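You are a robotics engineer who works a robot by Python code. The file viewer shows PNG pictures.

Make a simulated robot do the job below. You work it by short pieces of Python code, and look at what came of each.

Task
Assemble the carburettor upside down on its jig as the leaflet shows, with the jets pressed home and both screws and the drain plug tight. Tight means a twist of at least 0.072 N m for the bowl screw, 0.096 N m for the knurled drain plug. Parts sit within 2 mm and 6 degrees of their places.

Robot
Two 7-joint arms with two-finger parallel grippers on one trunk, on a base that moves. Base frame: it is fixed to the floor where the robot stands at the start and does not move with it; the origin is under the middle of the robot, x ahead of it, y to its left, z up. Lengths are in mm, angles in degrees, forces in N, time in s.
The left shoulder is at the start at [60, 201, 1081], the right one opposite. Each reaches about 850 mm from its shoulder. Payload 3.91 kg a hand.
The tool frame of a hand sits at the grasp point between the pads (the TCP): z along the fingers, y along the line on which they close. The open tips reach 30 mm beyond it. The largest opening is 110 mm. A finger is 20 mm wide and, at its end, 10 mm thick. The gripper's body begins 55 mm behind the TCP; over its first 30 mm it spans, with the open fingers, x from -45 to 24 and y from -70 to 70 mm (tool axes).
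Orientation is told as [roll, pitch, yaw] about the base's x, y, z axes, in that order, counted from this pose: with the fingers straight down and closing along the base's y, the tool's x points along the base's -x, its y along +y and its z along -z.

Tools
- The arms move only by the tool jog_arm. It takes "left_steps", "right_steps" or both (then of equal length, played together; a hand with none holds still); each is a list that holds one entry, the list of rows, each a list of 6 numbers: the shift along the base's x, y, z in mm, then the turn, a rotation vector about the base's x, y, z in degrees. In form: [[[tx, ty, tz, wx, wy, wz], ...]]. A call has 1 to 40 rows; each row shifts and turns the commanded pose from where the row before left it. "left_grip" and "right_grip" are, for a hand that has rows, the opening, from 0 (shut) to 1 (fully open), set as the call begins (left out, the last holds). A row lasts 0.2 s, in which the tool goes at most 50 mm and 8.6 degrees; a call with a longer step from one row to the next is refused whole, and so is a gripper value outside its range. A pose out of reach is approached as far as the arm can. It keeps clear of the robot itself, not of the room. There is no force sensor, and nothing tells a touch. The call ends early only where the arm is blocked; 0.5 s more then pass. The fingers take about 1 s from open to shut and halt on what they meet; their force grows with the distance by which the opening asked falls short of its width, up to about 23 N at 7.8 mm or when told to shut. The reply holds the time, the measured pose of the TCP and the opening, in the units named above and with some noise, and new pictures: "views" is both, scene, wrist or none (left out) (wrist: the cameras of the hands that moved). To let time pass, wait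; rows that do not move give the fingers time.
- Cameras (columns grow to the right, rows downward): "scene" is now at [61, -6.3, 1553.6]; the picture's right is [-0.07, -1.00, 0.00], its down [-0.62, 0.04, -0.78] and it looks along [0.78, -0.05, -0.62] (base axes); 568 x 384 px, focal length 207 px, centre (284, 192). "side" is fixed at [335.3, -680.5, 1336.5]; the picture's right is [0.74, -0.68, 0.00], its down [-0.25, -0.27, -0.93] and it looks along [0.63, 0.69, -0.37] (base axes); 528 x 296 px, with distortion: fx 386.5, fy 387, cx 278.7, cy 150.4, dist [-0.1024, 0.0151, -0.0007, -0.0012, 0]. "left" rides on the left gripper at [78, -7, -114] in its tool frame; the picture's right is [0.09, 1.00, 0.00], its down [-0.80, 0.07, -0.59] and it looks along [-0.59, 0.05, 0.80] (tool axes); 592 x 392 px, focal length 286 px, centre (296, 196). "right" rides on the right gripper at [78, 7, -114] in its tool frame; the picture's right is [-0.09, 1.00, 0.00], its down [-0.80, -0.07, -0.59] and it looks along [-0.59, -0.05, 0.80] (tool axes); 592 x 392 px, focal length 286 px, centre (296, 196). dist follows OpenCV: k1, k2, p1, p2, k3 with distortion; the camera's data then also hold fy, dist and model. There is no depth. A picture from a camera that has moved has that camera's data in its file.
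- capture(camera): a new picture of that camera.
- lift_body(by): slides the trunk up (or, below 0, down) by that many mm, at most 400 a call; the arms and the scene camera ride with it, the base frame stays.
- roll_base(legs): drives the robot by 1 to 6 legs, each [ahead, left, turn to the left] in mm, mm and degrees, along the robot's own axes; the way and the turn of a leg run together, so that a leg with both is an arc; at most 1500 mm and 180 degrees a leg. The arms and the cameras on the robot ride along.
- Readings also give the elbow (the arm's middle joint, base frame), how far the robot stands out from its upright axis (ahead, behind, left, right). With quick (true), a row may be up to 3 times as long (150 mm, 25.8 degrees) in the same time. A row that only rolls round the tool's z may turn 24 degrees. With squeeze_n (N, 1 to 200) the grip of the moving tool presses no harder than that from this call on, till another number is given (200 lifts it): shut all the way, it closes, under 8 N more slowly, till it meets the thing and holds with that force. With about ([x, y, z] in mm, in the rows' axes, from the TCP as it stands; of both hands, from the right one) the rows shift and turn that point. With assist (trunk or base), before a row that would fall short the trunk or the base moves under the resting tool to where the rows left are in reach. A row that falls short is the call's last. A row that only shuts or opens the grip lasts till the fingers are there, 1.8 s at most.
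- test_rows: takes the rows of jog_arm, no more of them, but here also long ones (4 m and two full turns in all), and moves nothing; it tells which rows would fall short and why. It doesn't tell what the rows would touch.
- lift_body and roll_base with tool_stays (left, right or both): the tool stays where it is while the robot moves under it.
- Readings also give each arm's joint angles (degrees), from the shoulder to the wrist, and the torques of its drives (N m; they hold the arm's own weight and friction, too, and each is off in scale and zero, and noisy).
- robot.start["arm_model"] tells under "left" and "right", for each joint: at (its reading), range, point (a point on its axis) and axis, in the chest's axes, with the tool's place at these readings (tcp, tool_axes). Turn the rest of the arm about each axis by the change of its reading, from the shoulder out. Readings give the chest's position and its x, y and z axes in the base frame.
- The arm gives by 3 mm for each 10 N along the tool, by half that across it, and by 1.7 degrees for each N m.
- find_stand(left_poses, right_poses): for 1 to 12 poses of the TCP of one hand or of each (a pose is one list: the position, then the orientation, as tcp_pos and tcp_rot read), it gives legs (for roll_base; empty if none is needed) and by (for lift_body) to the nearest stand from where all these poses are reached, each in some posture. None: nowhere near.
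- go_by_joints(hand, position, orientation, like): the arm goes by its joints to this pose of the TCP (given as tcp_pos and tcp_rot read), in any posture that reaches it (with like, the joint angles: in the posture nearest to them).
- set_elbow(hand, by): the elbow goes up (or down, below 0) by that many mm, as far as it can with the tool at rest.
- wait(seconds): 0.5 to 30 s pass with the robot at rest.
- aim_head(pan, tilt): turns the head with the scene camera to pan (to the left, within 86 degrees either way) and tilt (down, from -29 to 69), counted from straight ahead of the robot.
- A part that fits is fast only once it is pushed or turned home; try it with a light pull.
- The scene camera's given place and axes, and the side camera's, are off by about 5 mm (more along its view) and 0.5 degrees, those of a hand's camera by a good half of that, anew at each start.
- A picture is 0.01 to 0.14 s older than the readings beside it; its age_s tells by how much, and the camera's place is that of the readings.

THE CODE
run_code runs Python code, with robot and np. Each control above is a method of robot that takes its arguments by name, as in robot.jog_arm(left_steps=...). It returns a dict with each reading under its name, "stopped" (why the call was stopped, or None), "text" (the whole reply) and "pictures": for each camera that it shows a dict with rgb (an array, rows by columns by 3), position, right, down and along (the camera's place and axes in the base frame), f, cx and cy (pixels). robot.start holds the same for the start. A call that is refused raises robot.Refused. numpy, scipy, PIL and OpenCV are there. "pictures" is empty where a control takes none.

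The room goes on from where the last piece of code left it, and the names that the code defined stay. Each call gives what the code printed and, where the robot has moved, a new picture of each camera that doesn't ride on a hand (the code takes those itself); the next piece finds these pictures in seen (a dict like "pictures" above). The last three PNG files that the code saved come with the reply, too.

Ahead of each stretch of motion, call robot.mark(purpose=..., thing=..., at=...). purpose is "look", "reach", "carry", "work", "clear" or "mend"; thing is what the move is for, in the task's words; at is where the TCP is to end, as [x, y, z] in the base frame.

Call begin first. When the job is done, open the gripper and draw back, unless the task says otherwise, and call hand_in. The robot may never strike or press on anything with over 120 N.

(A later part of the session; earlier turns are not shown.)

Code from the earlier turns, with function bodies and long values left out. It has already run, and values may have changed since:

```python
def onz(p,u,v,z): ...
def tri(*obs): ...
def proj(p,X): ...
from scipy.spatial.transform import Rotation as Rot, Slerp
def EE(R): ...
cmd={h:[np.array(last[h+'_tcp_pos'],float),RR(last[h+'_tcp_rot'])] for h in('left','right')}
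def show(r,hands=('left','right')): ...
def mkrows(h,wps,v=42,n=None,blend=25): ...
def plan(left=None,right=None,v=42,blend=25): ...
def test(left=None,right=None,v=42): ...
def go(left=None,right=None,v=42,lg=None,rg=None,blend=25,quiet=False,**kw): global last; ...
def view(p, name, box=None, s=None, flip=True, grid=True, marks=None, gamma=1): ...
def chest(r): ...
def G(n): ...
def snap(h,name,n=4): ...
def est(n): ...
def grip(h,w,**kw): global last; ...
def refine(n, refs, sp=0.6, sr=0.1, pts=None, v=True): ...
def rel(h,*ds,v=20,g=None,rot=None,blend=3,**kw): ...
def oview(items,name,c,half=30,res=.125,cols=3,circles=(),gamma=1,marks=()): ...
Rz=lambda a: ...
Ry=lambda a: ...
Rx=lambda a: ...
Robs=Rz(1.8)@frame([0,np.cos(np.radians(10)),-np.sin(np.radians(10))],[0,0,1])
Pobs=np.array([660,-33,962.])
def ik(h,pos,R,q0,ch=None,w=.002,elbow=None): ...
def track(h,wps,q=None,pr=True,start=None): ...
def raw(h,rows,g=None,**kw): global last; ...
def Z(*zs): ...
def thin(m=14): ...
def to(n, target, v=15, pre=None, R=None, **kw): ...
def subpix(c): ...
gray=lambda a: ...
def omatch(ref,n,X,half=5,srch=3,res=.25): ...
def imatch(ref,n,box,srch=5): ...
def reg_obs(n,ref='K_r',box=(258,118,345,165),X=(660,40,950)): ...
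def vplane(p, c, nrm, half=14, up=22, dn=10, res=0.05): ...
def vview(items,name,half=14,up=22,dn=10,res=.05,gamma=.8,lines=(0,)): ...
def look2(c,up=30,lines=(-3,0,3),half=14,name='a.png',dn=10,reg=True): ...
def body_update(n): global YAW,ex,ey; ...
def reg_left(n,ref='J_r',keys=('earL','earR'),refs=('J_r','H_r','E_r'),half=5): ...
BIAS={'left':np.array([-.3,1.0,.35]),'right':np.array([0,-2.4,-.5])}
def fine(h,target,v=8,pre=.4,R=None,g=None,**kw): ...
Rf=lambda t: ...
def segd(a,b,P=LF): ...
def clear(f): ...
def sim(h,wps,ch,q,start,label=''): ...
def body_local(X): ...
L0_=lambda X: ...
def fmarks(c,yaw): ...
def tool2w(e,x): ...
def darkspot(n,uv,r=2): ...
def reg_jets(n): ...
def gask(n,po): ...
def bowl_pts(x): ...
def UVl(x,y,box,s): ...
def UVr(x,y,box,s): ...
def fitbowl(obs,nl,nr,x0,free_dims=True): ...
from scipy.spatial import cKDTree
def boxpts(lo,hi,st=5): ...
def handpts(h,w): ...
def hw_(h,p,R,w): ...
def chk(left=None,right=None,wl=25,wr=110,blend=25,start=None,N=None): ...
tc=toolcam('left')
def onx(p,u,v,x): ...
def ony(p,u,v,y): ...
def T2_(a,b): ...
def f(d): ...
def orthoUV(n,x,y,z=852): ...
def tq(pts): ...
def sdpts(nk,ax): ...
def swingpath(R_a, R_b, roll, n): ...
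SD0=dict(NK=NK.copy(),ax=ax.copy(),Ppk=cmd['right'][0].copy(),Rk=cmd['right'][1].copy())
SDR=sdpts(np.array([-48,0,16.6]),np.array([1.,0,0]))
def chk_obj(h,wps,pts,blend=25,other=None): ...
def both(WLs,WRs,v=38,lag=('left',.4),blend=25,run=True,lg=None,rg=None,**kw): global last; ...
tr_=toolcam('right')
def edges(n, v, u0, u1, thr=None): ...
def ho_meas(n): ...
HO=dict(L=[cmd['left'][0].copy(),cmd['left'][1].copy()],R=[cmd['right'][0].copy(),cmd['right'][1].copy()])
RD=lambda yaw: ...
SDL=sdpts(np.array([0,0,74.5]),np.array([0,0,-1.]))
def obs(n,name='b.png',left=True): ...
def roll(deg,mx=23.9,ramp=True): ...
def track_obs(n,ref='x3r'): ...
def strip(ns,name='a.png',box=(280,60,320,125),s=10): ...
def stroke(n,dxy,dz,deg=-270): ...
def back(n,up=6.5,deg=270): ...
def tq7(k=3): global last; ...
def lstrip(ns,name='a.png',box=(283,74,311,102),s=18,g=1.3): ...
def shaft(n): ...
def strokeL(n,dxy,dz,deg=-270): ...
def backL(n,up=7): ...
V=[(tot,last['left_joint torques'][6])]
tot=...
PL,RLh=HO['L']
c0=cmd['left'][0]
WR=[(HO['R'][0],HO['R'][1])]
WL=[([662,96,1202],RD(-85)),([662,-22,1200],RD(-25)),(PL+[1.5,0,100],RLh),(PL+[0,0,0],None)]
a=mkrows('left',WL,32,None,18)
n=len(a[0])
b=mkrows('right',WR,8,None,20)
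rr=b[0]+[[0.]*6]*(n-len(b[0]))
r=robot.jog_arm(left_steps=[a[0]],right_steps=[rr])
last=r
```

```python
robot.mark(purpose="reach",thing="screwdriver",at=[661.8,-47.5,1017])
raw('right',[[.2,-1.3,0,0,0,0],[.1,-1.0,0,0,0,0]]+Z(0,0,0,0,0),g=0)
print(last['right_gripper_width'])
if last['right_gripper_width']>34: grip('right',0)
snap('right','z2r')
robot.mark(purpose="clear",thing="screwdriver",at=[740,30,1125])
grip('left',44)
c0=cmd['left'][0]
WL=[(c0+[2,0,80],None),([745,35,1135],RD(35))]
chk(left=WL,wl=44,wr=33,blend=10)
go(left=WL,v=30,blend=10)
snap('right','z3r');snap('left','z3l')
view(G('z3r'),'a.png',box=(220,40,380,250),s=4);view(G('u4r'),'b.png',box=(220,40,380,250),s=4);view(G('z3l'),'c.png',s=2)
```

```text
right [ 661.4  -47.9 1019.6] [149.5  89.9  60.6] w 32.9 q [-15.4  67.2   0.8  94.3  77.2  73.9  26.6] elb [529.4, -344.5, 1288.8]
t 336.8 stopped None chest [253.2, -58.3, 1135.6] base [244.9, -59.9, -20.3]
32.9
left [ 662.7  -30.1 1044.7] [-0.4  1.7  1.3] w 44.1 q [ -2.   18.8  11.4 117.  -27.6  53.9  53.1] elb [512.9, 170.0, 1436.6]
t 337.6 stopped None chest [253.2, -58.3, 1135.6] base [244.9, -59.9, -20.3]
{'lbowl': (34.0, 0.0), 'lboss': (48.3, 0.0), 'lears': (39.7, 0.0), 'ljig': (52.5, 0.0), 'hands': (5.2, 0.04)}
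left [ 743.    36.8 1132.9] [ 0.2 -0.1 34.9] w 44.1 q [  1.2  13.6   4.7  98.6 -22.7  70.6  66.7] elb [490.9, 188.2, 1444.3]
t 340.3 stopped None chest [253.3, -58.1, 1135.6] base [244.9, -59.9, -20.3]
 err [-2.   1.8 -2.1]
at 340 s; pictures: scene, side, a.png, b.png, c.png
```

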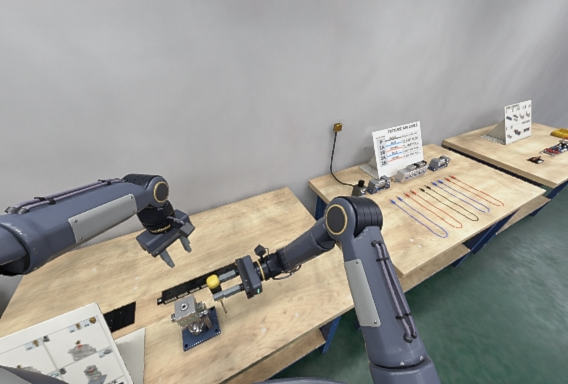

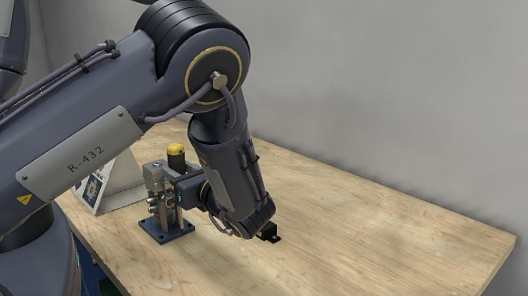

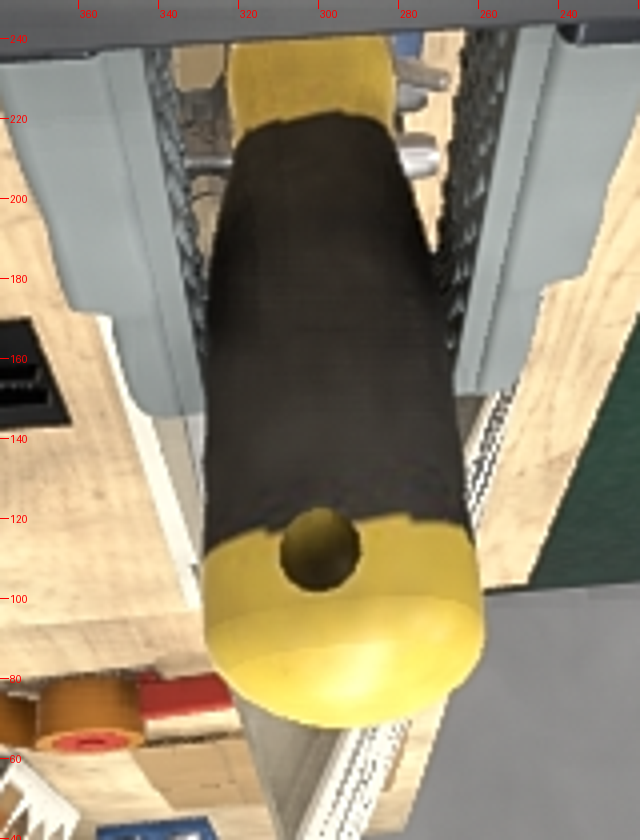

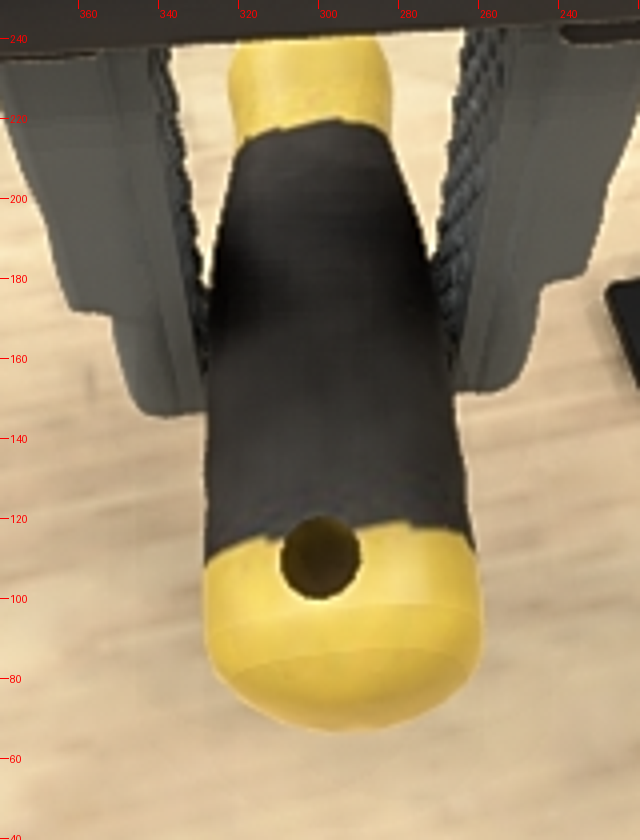

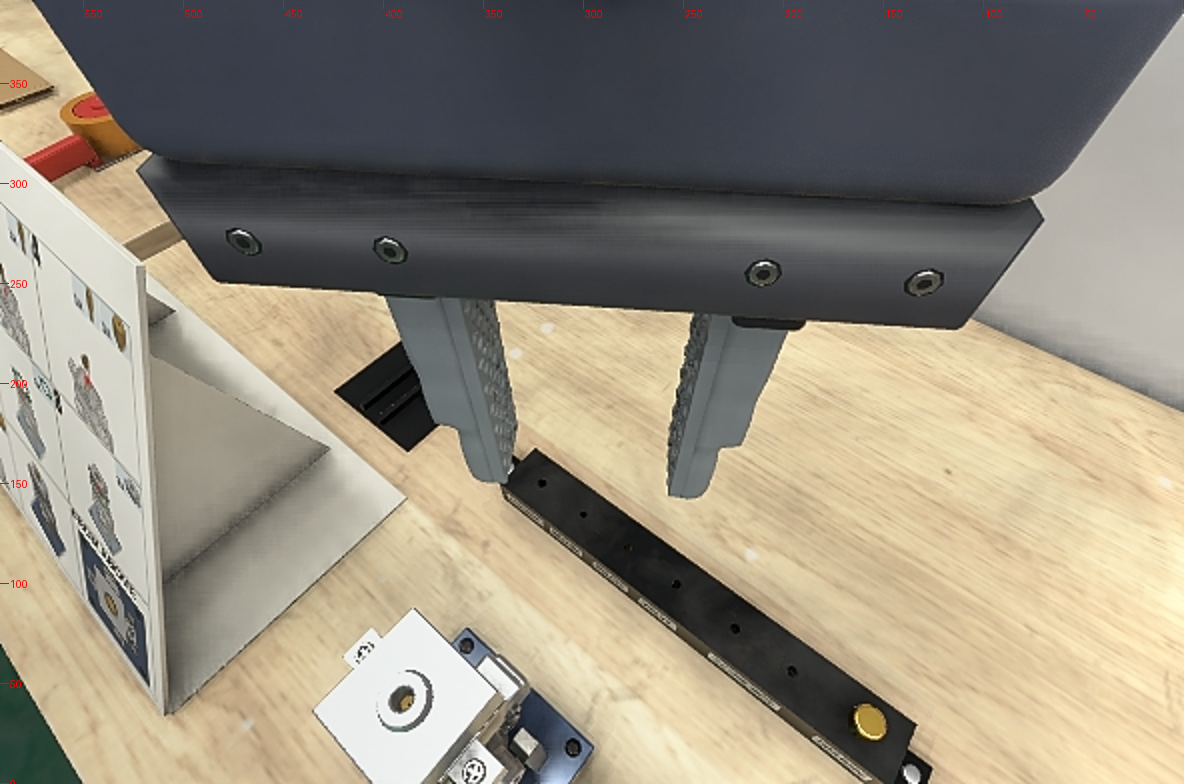

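```python
view(G('z3l'),'c.png',box=(225,85,335,170),s=9)
Rk=Rz(2.5)@SD0['Rk'];Pd=SD0['Ppk']+[1,0,0]
sl=Slerp([0,1],Rot.from_matrix([cmd['right'][1],Rk]))
WR=[(cmd['right'][0]+[3,-25,3],None),([700,-120,1025],sl(.2).as_matrix()),([800,-210,985],sl(.85).as_matrix()),(Pd+[-6,0,60],Rk),(Pd+[0,0,16],None)]
chk_obj('right',WR,SDR);chk(right=WR,wl=44,wr=33)
r=test(right=WR+[(Pd-[0,0,1],None)])
if r['text']=='every row is in reach':
    robot.mark(purpose="carry",thing="screwdriver",at=[float(x) for x in Pd])
    go(right=WR,v=32)
    snap('right','z4r');e=refine('z4r',['A_r','J_r','u1r','u2r'])
    view(G('z4r'),'a.png',s=2)
```

```text
obj {'bowl': (49.2, 0.0), 'ears': (35.2, 0.0), 'jig': (22.7, 0.0), 'plate': (27.3, 0.0), 'bench': (14.9, 1.0)}
{'rbowl': (52.6, 0.0), 'rears': (47.2, 0.0), 'rjig': (50.0, 0.0), 'rbench': (18.5, 1.0), 'rrack': (54.7, 1.0)}
every row is in reach
right [ 843.2 -221.9  888. ] [  0.2   4.  177. ] w 32.9 q [-41.4  88.7 -54.8  48.5  42.6  62.5 170.7] elb [547.9, -160.9, 1218.4]
t 345.7 stopped None chest [253.7, -57.8, 1135.7] base [244.9, -59.9, -20.3]
 err [-0.7  0.7 -1.3]
z4r 29 pts rms 1.23 e [0.15, 0.1, 0.85, 0.06, -0.0, 0.01] tcp [843.45, -222.31, 888.65] [0.18, 4.01, 177.07]
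at 346 s; pictures: scene, side, c.png, a.png
```

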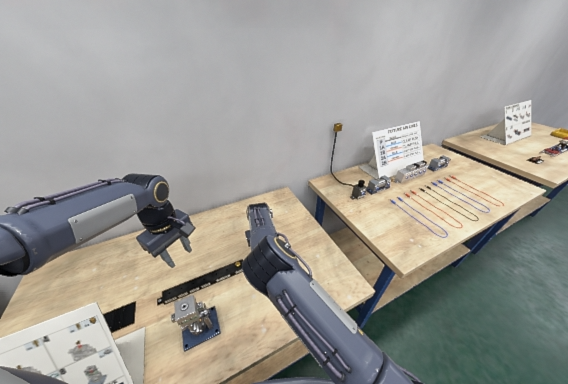

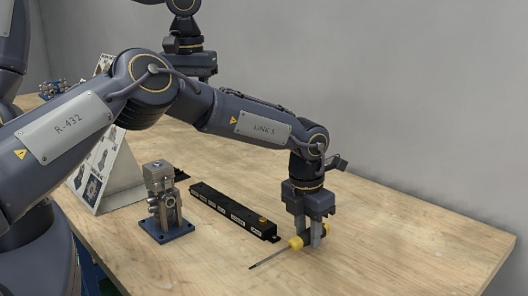

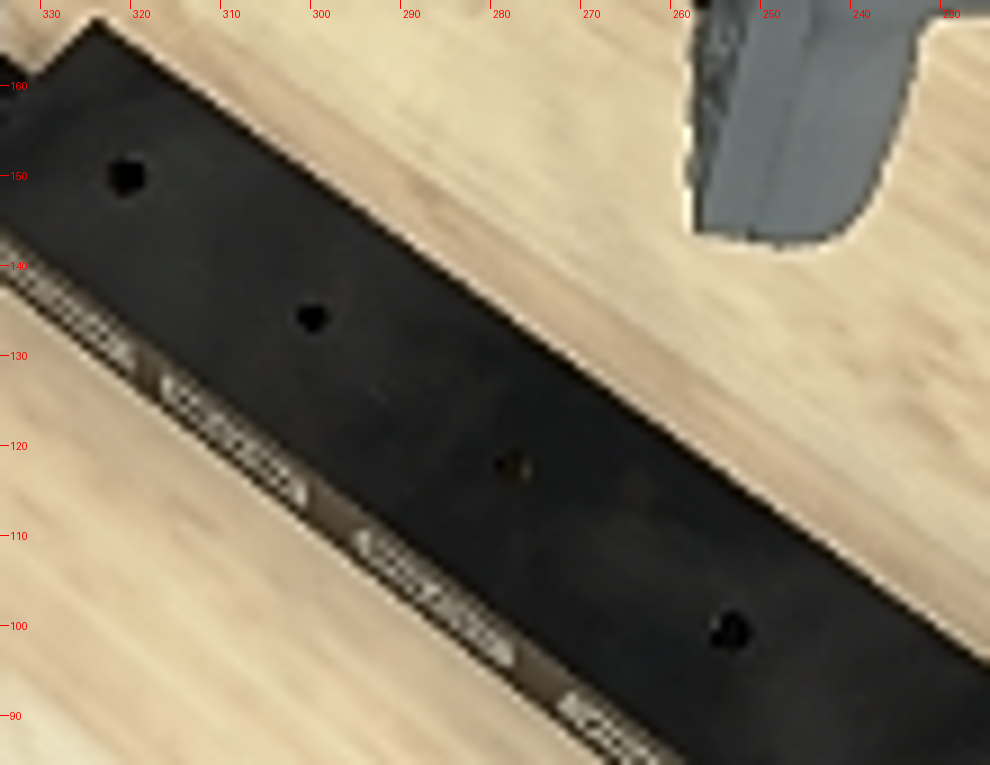

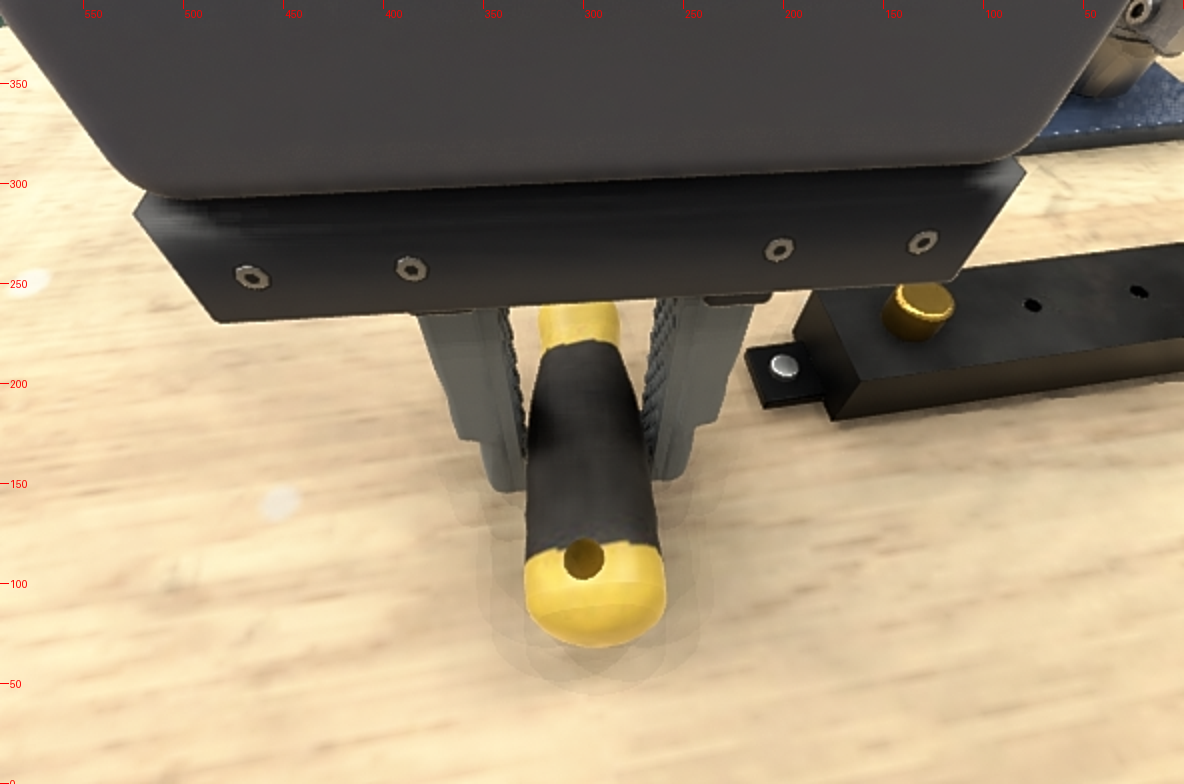

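```python
rel('right',[0,-.3,-16.3],v=5)
snap('right','z5r')
robot.mark(purpose="clear",thing="screwdriver",at=[838,-222,950])
grip('right',50)
snap('right','z6r')
view(G('z5r'),'a.png',box=(200,30,400,250),s=4);view(G('z6r'),'b.png',box=(200,30,400,250),s=4)
```

```text
right [ 845.2 -223.   875. ] [  0.1   4.  177. ] w 32.9 q [-40.9  90.9 -55.9  47.5  44.7  61.9 170.2] elb [550.5, -162.1, 1207.7]
t 347.1 stopped None chest [254.5, -58.2, 1137.2] base [244.9, -59.9, -20.3]
 err [ 1.3 -0.1  2. ]
right [ 845.4 -221.1  874.6] [  0.2   4.  177. ] w 50.0 q [-41.   90.9 -55.9  47.7  44.7  61.8 170.2] elb [549.9, -158.8, 1208.5]
t 347.8 stopped None chest [254.5, -58.3, 1137.2] base [244.9, -59.9, -20.3]
at 348 s; pictures: scene, side, a.png, b.png
```

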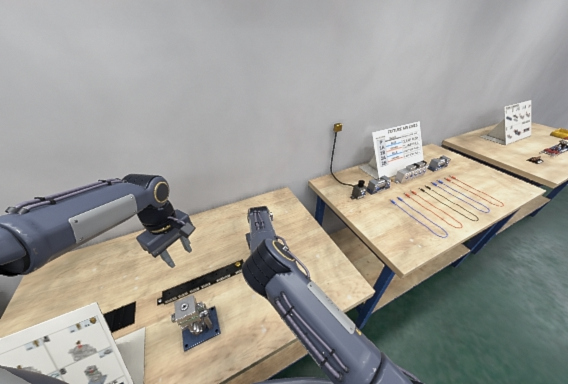

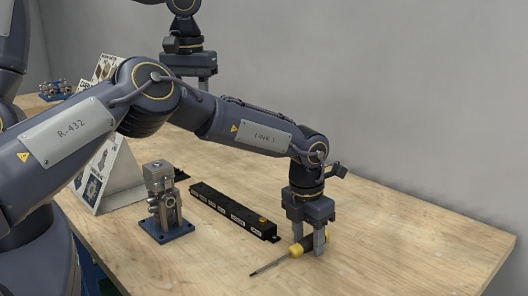

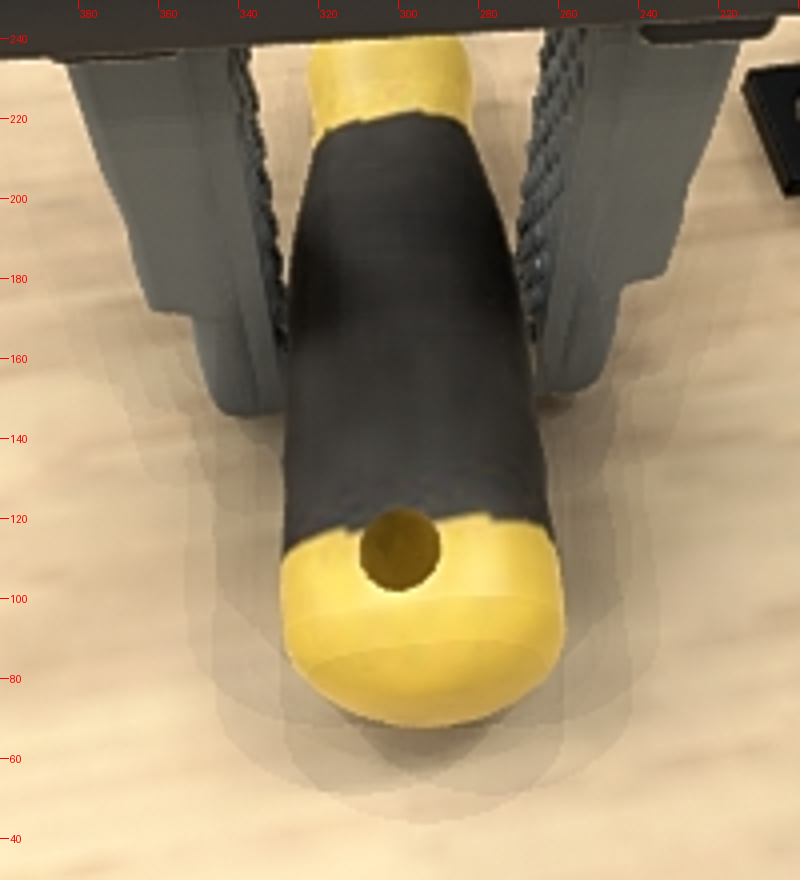

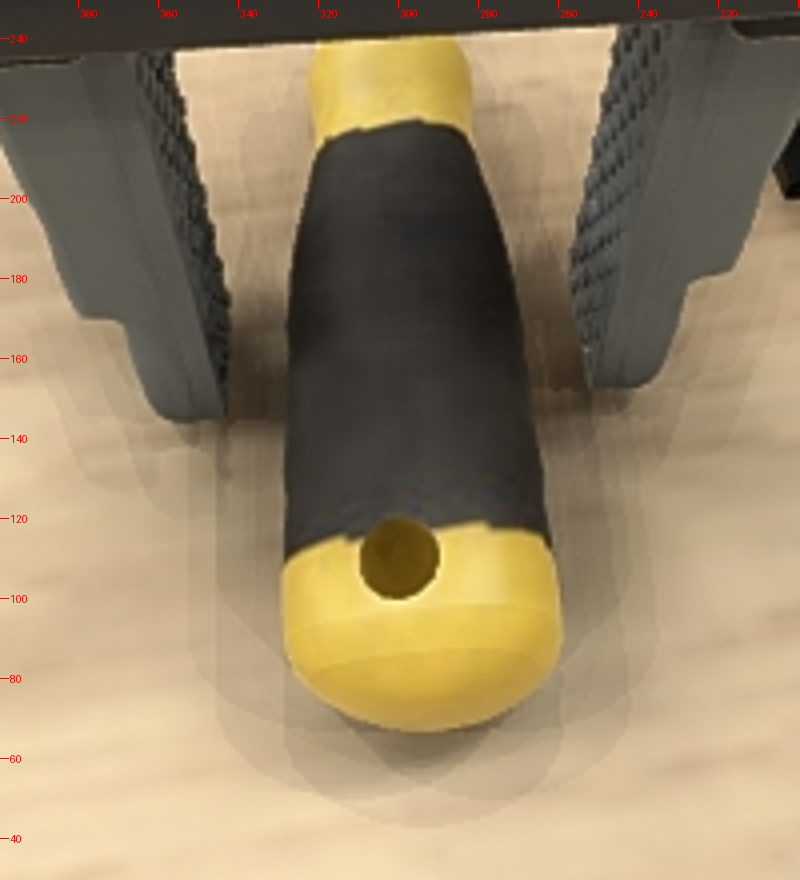

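```python
PG=np.array([813.9,-111.4,877.])
c0=cmd['right'][0];sl=Slerp([0,1],Rot.from_matrix([cmd['right'][1],Robs]))
WR=[(c0+[-6,0,75],None),([745,-160,1000],sl(.55).as_matrix()),(Pobs+[3,-40,10],Robs),(Pobs,None)]
WL=[([815,-90,1050],RD(85)),([815,-111,990],RD(91)),([815,-111,935],None)]
ro,eo=mkrows('right',WR,32);rl,el_=mkrows('left',WL,30)
def rowchk(rl,ro,wl,wr):
    P={h:[cmd[h][0].copy(),cmd[h][1].copy()] for h in cmd};m=(999,0)
    for i,(a,b) in enumerate(zip(rl,ro)):
        for h,x in(('left',a),('right',b)): P[h]=[P[h][0]+x[:3],Rot.from_rotvec(np.radians(x[3:])).as_matrix()@P[h][1]]
        v=cKDTree(hw_('left',*P['left'],wl)).query(hw_('right',*P['right'],wr))[0].min();m=min(m,(round(v,1),i))
    return m
k=len(ro)-8;n=k+len(rl);RLs=[[0.]*6]*k+rl;RRs=ro+[[0.]*6]*(n-len(ro));print(len(ro),len(rl),n,rowchk(RLs,RRs,32,110))
chk(right=WR,wl=32,wr=110)
t=robot.test_rows(left_steps=[RLs],right_steps=[RRs])['text'];print(t)
```

```text
26 15 33 (np.float64(12.5), 32)
{'rrack': (19.1, 0.0), 'rbench': (2.2, 0.0), 'rjig': (15.2, 1.0), 'rbowl': (45.0, 1.0), 'rears': (48.9, 1.0)}
every row is in reach
at 348 s; pictures: scene, side
```

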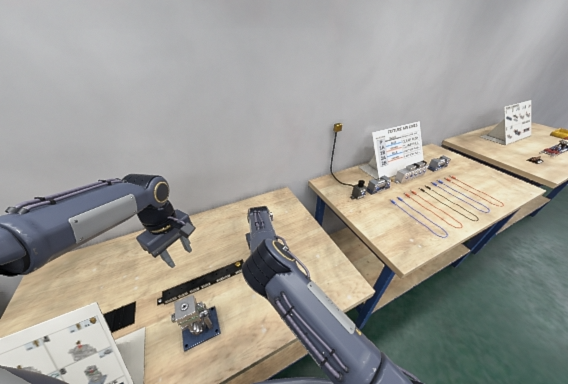

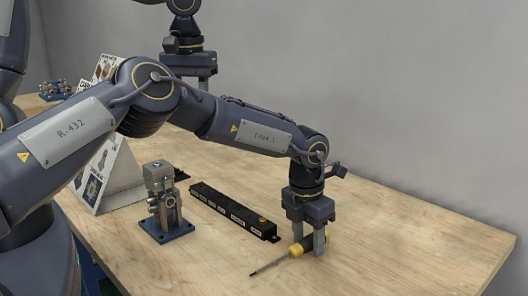

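```python
robot.mark(purpose="reach",thing="knurled drain plug",at=[813.9,-111.4,898])
r=robot.jog_arm(left_steps=[RLs],right_steps=[RRs],left_grip=32/110,right_grip=1);last=r;cmd['left']=el_;cmd['right']=eo;show(r,['left','right']);print(r['stopped'])
snap('left','p1l');snap('right','p1r');e=refine('p1l',['K_l','P_l','s1l','A_r','u1r'])
view(G('p1l'),'a.png',box=(255,100,340,190),s=11,marks=[PG]);view(G('p1r'),'b.png',s=2,flip=False)
oview([('p1l',877.),('u1r',877.),('z3l',877.)],'c.png',PG,half=16,res=.07,circles=[(PG[0],PG[1],8)])
```

```text
left [ 812.5 -113.3  934.7] [ 0.1  0.2 91.1] w 32.2 q [ -9.8  52.3  -4.8  82.9 -21.3  49.2 132.7] elb [632.3, 45.1, 1346.9]
right [661.9 -33.1 961. ] [ -0.9  80.  -89.2] w 109.6 q [-16.4  71.1   1.3  92.5  73.7  63.7  26.6] elb [540.6, -330.2, 1265.7]
t 355.6 stopped None chest [254.0, -60.4, 1134.8] base [244.9, -59.9, -20.3]
None
p1l 51 pts rms 0.48 e [-0.64, -0.86, -0.31, -0.03, 0.1, -0.0] tcp [812.44, -113.72, 934.42] [0.06, 0.21, 91.11]
at 356 s; pictures: scene, side, a.png, b.png, c.png
```

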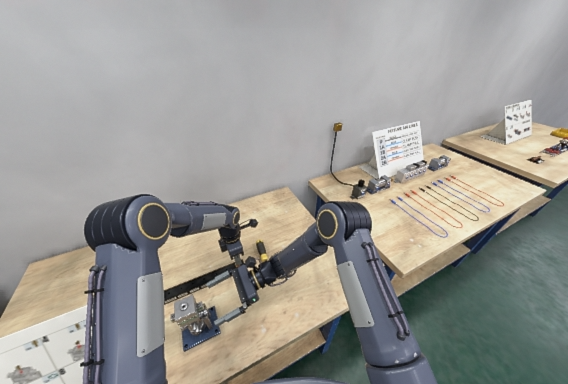

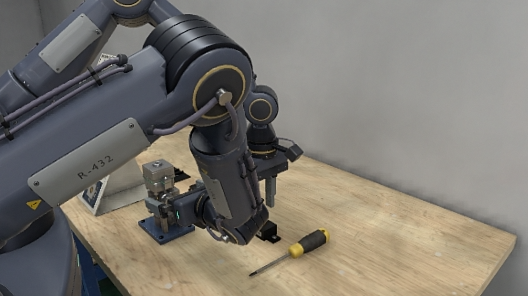

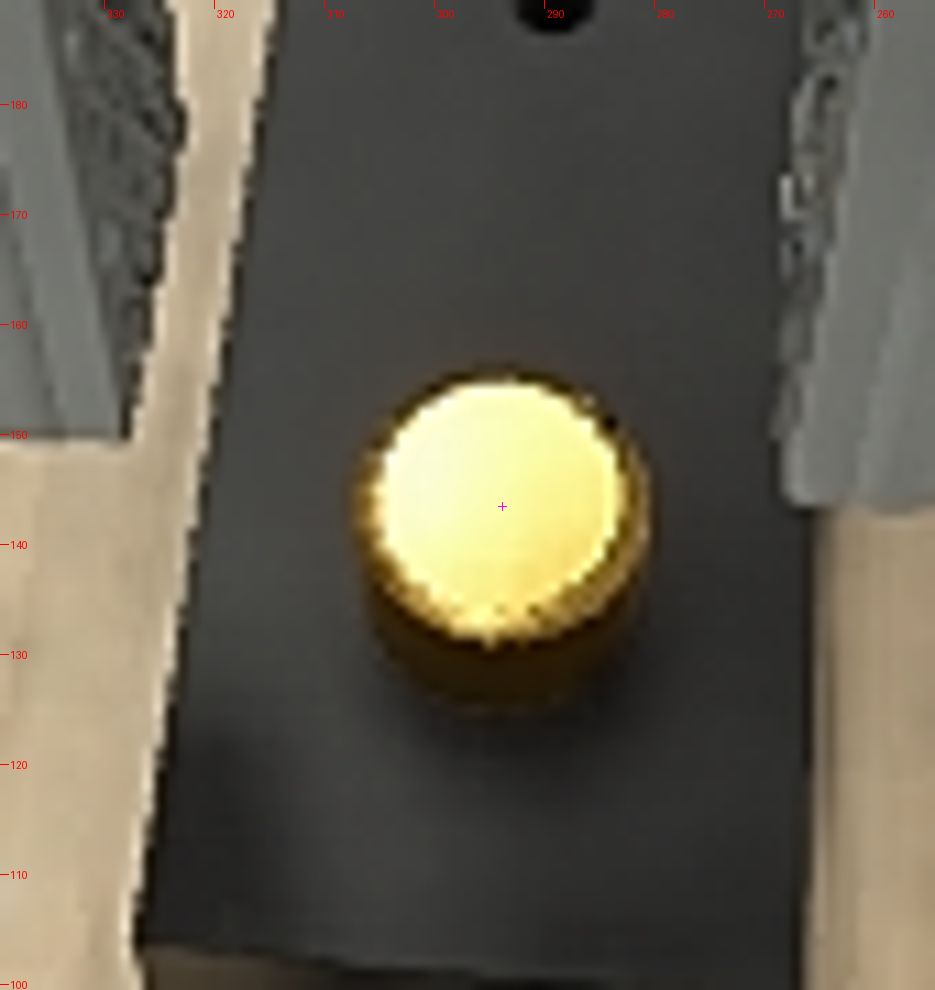

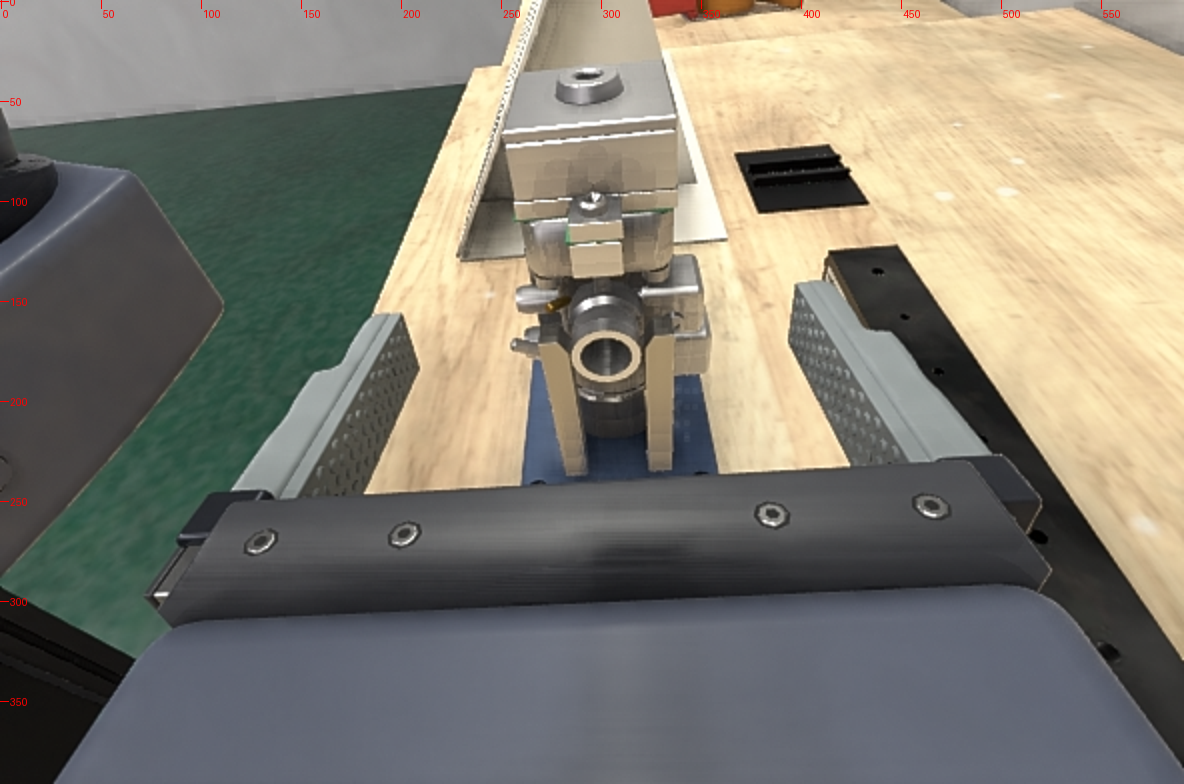

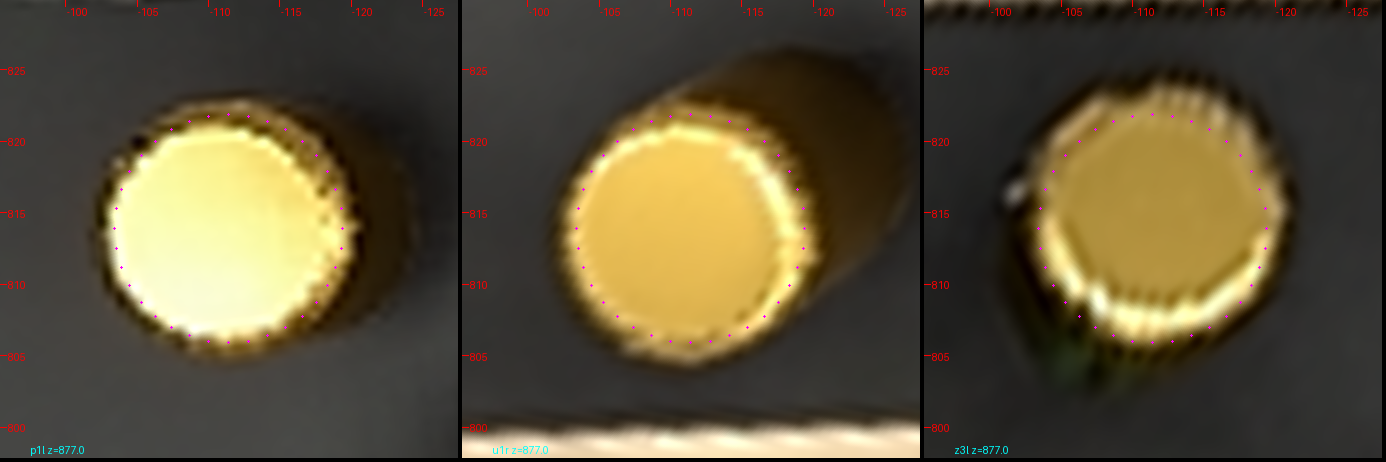

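```python
PG=np.array([813.8,-111.1,878.])
BIAS['left']=np.array([-.5,-1.2,-.6])
fine('left',PG+[0,0,20.2],v=9,pre=.5)
snap('left','p2l');e=refine('p2l',['K_l','P_l','s1l','p1l','u1r'])
view(G('p2l'),'a.png',box=(255,130,340,205),s=11,marks=[PG])
print(e[1].T@(PG-e[0]),proj(tc,[0,0,20]))
```

```text
left [ 812.7 -111.9  898.9] [ 0.   0.1 91.2] w 32.2 q [ -8.7  56.2  -5.8  82.9 -21.5  44.8 132.6] elb [645.0, 36.6, 1327.0]
t 357.1 stopped None chest [254.0, -60.4, 1134.8] base [244.9, -59.9, -20.3]
 err [-1.6 -2.   0.1]
p2l 46 pts rms 0.54 e [-0.51, -0.22, -1.4, -0.04, -0.08, -0.01] tcp [812.65, -111.4, 898.5] [0.1, 0.16, 91.13]
[-0.3 -1.2 20.5] [296.6 169.7]
at 357 s; pictures: scene, side, a.png
```

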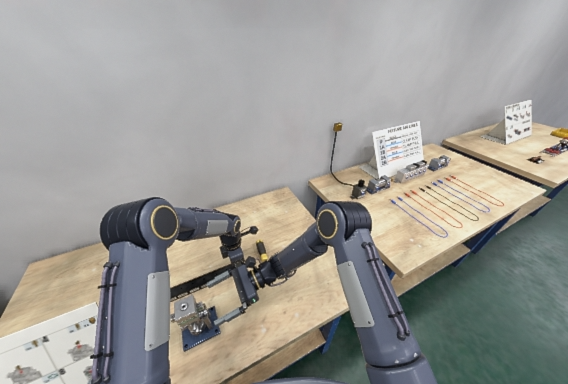

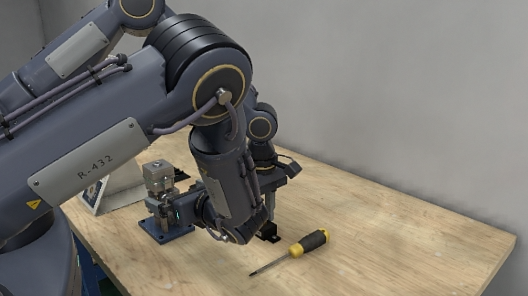

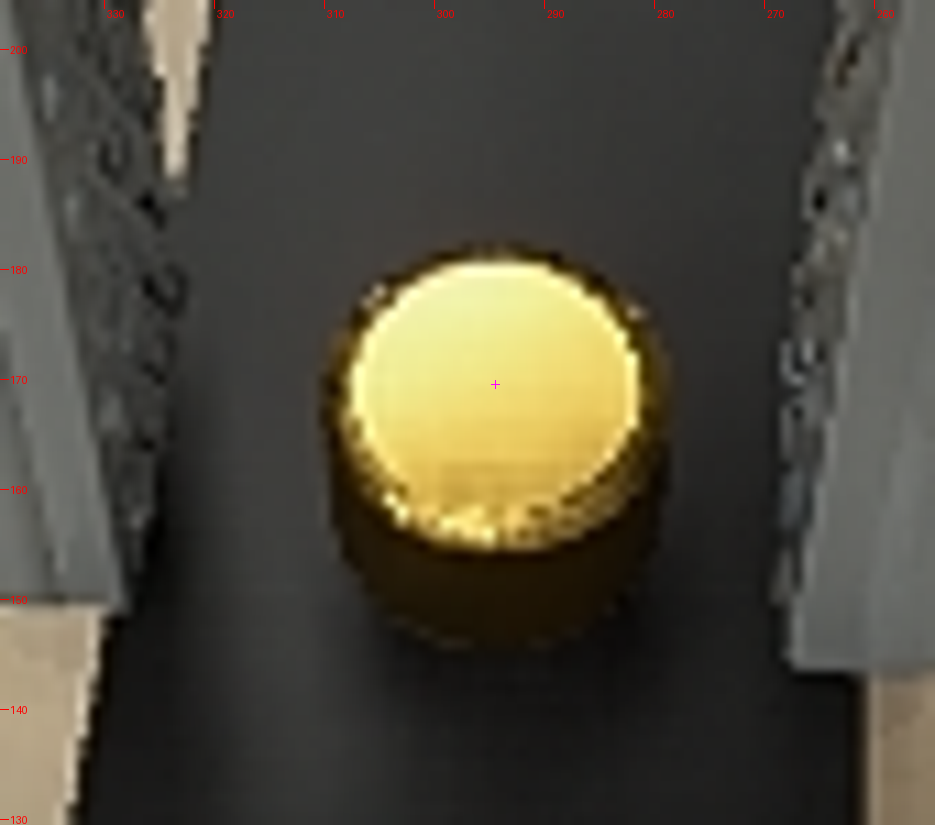

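```python
raw('left',[[.6,.2,0,0,0,0],[.4,.1,0,0,0,0]]+Z(0,0),g=0)
if last['left_gripper_width']>18.5: grip('left',0)
snap('left','p3l')
BO=np.array([660.6,60.3,1004.0])
robot.mark(purpose="carry",thing="knurled drain plug",at=[float(x) for x in BO+[0,0,34]])
rel('left',[0,0,22],v=9,quiet=True)
WL=[([816,-105,1020],None),([790,-50,1095],RD(102)),(BO+[1,1,85],RD(124)),(BO+[.6,1,55],None)]
chk(left=WL,wl=18,blend=30);sim('left',WL,chest(last),last['left_joint angles'],cmd['left'])
r=test(left=WL)
if r['text']=='every row is in reach':
    go(left=WL,v=32,blend=30)
    snap('left','p4l');snap('right','p4r')
    view(G('p4l'),'a.png',box=(245,100,350,200),s=9,marks=[BO]);view(G('p4r'),'b.png',box=(245,0,345,80),s=10,flip=False,marks=[BO]);view(G('p3l'),'c.png',box=(255,130,340,205),s=8)
```

```text
left [ 814.5 -111.   897.4] [ 0.   0.1 91.2] w 17.0 q [ -8.6  56.4  -5.7  82.6 -21.5  45.  132.5] elb [644.7, 36.7, 1323.5]
t 358.4 stopped None chest [254.0, -60.4, 1134.8] base [244.9, -59.9, -20.3]
{'lrack': (24.8, 0.0), 'lbench': (50.5, 0.0), 'hands': (12.8, 0.0), 'lboss': (24.8, 1.0), 'lbowl': (29.9, 1.0), 'lears': (51.5, 1.0)}
 q [-12.    6.8 -14.  122.3 -23.4  52.7 156.8] err 0.0 elb [ 452.5  195.8 1452.8] {'up': 207, 'elb': 232, 'fore': 181, 'wr': 121, 'cam': 198, 'body': 82} q7rng 130.0 157.0
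every row is in reach
left [ 660.5   61.6 1057.6] [  0.1   0.1 124.1] w 17.0 q [-13.2   7.1 -15.3 122.6 -23.1  52.2 156.7] elb [451.1, 194.9, 1453.6]
t 363.5 stopped None chest [253.0, -59.5, 1136.0] base [244.9, -59.9, -20.3]
 err [-0.7  0.3 -1.4]
at 364 s; pictures: scene, side, a.png, b.png, c.png
```

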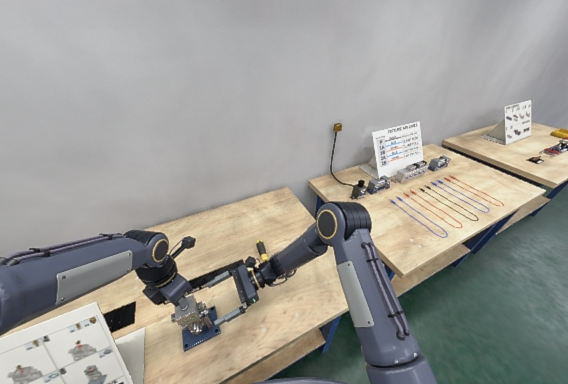

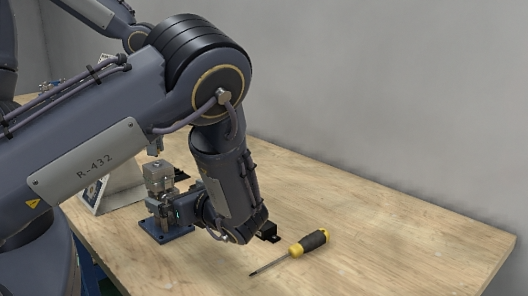

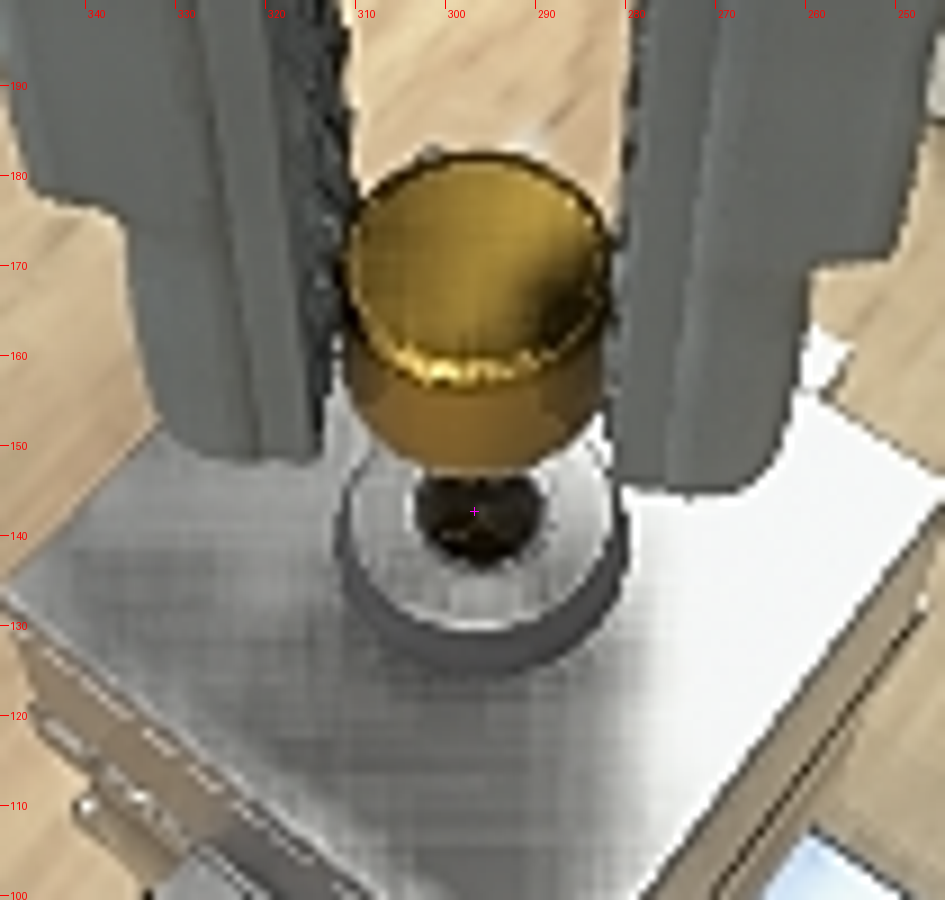

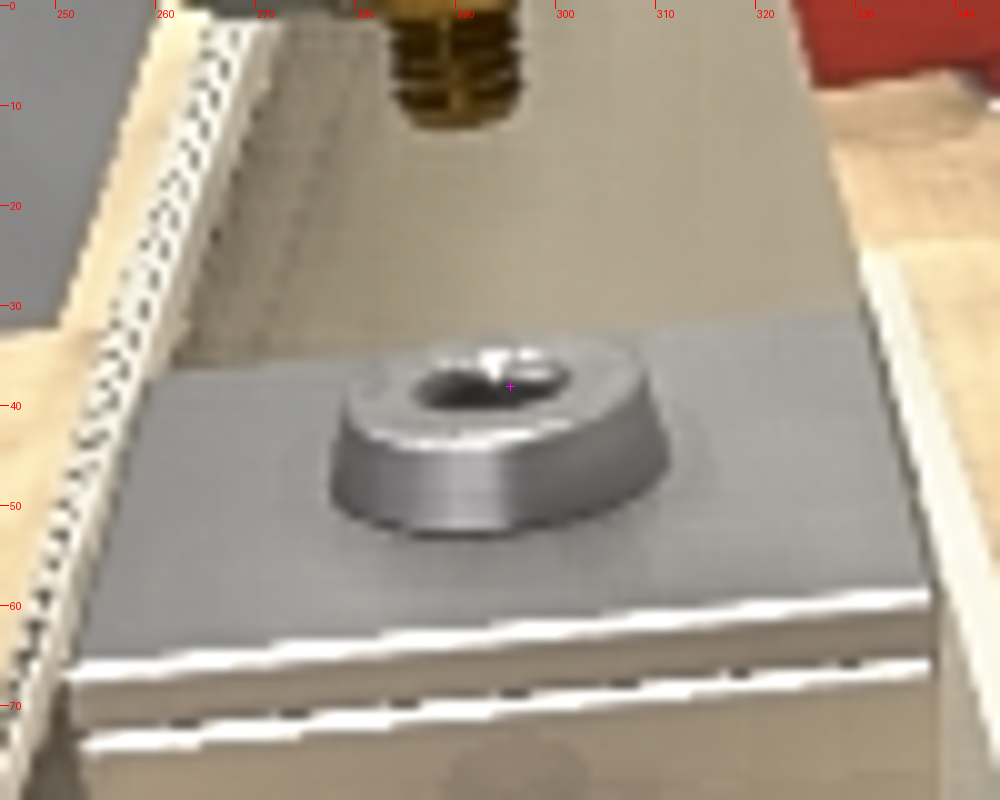

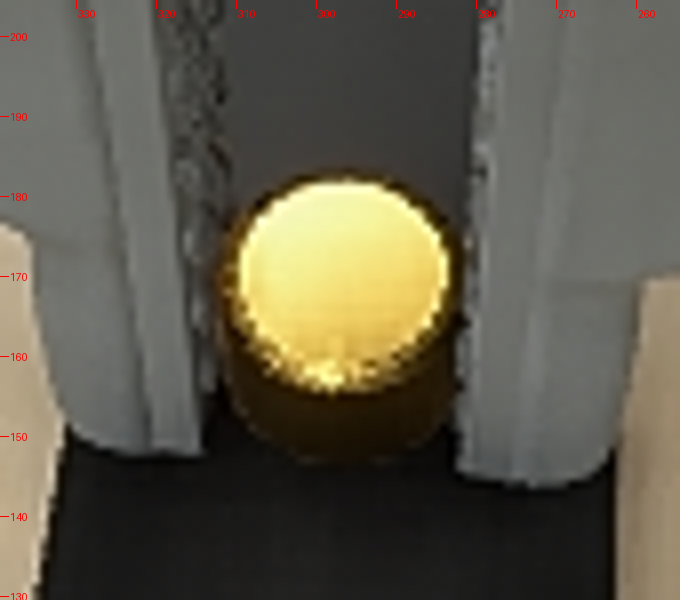

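```python
po=G('p4r');pl=G('p4l')
Bh_,r_=tri((pl,296.3,142.7),(po,293.7,37.3));print('boss',Bh_,r_)
e=est('p4l');print('boss in tool',e[1].T@(Bh_-e[0]))
B1=ony(po,293.7,37.3,60.5);T1=ony(po,290.3,10.6,60.5);N1=ony(po,289.7,0,60.5);print(B1,T1,N1)
zb=32+(N1[2]-B1[2]);print('boss tool z if head underside at 32',zb)
for z in(zb,53.6):
    X=onz(tc,296.3,142.7,z);print(z,X,'base offset',e[1]@(X-[-.45,0,z]))
```

```text
boss [ 660.2   60.6 1004.3] [0.7, 0.7]
boss in tool [ 0.1  0.3 52.5]
[ 659.5   60.5 1004.5] [ 658.9   60.5 1018.9] [ 659.1   60.5 1024.1]
boss tool z if head underside at 32 51.628393554249215
51.628393554249215 [ 1.  -0.3 51.6] base offset [ 1.  -1.1  0. ]
53.6 [ 0.  -0.2 53.6] base offset [ 0.4 -0.3  0. ]
at 364 s; pictures: none, as the robot has not moved
```

```python
rel('left',[.4,-.4,-5],[0,0,-8.4],v=5)
snap('left','p5l');snap('right','p5r')
view(G('p5l'),'a.png',box=(270,125,325,190),s=14);view(G('p5r'),'b.png',box=(265,0,325,60),s=15,flip=False,gamma=.8)
```

```text
left [ 662.1   61.5 1045.2] [  0.2   0.  124.1] w 17.0 q [-12.5   8.7 -15.8 123.3 -23.3  49.6 156.5] elb [458.9, 189.6, 1450.1]
t 364.8 stopped None chest [253.0, -59.5, 1136.0] base [244.9, -59.9, -20.3]
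 err [ 0.5  0.6 -0.4]
at 365 s; pictures: scene, side, a.png, b.png
```

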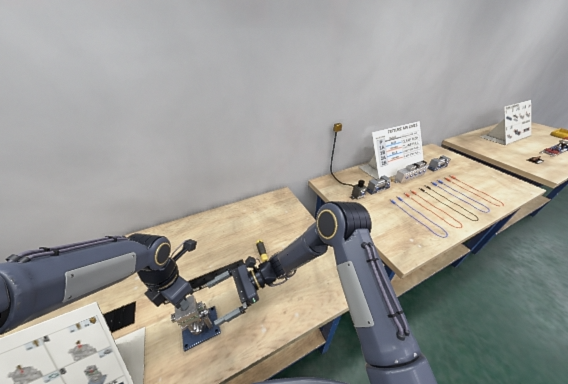

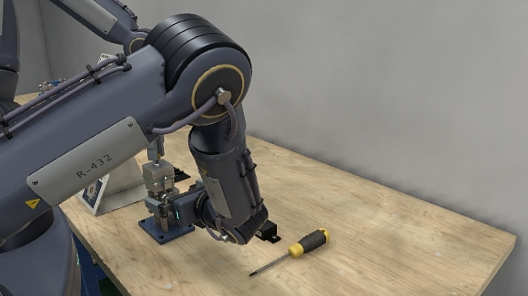

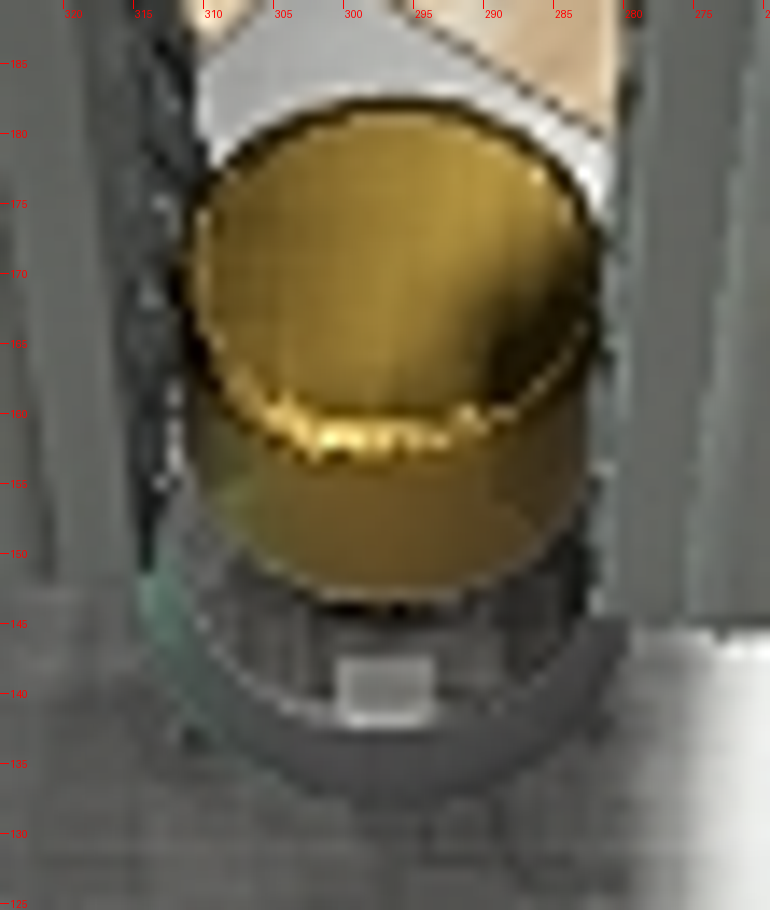

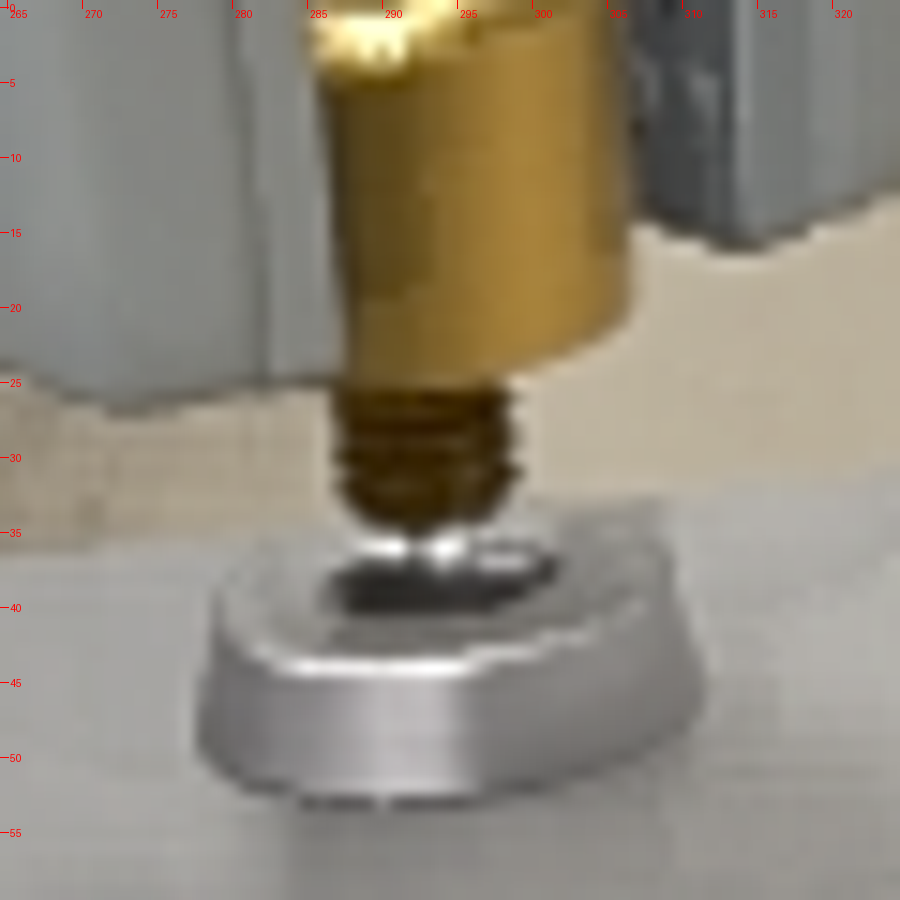

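```python
robot.mark(purpose="work",thing="knurled drain plug",at=[661,61,1037])
rel('left',[.2,.4,-1],[0,0,-4.6],v=2.5)
snap('left','p6l');snap('right','p6r');print(last['left_joint torques'])
strip(['p5r','p6r'],box=(265,0,325,60),s=12)
print(imatch('p5r','p6r',(290,0,306,26)))
```

```text
left [ 661.9   60.7 1039.4] [  0.2   0.1 124. ] w 17.0 q [-12.2   9.4 -15.9 123.8 -23.4  48.3 156.5] elb [463.5, 189.7, 1453.0]
t 365.7 stopped None chest [253.1, -59.6, 1136.0] base [244.9, -59.9, -20.3]
 err [ 0.1 -0.6 -0.6]
[-1.62, -4.26, 0.56, -6.54, -0.1, 0.01, 0.03]
Traceback (most recent call last):
  File "code174", line 5, in <module>
    print(imatch('p5r','p6r',(290,0,306,26)))
          ~~~~~~^^^^^^^^^^^^^^^^^^^^^^^^^^^^
  File "code35", line 21, in imatch
    d,s=subpix(cv2.matchTemplate(B[y0-srch:y1+srch,x0-srch:x1+srch],A[y0:y1,x0:x1],cv2.TM_CCOEFF_NORMED));return d[::-1]-srch,s
               ~~~~~~~~~~~~~~~~~^^^^^^^^^^^^^^^^^^^^^^^^^^^^^^^^^^^^^^^^^^^^^^^^^^^^^^^^^^^^^^^^^^^^^^^^
cv2.error: OpenCV(4.12.0) /io/opencv/modules/imgproc/src/templmatch.cpp:1179: error: (-215:Assertion failed) _img.size().height <= _templ.size().height && _img.size().width <= _templ.size().width in function 'matchTemplate'
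at 366 s; pictures: scene, side, a.png
```

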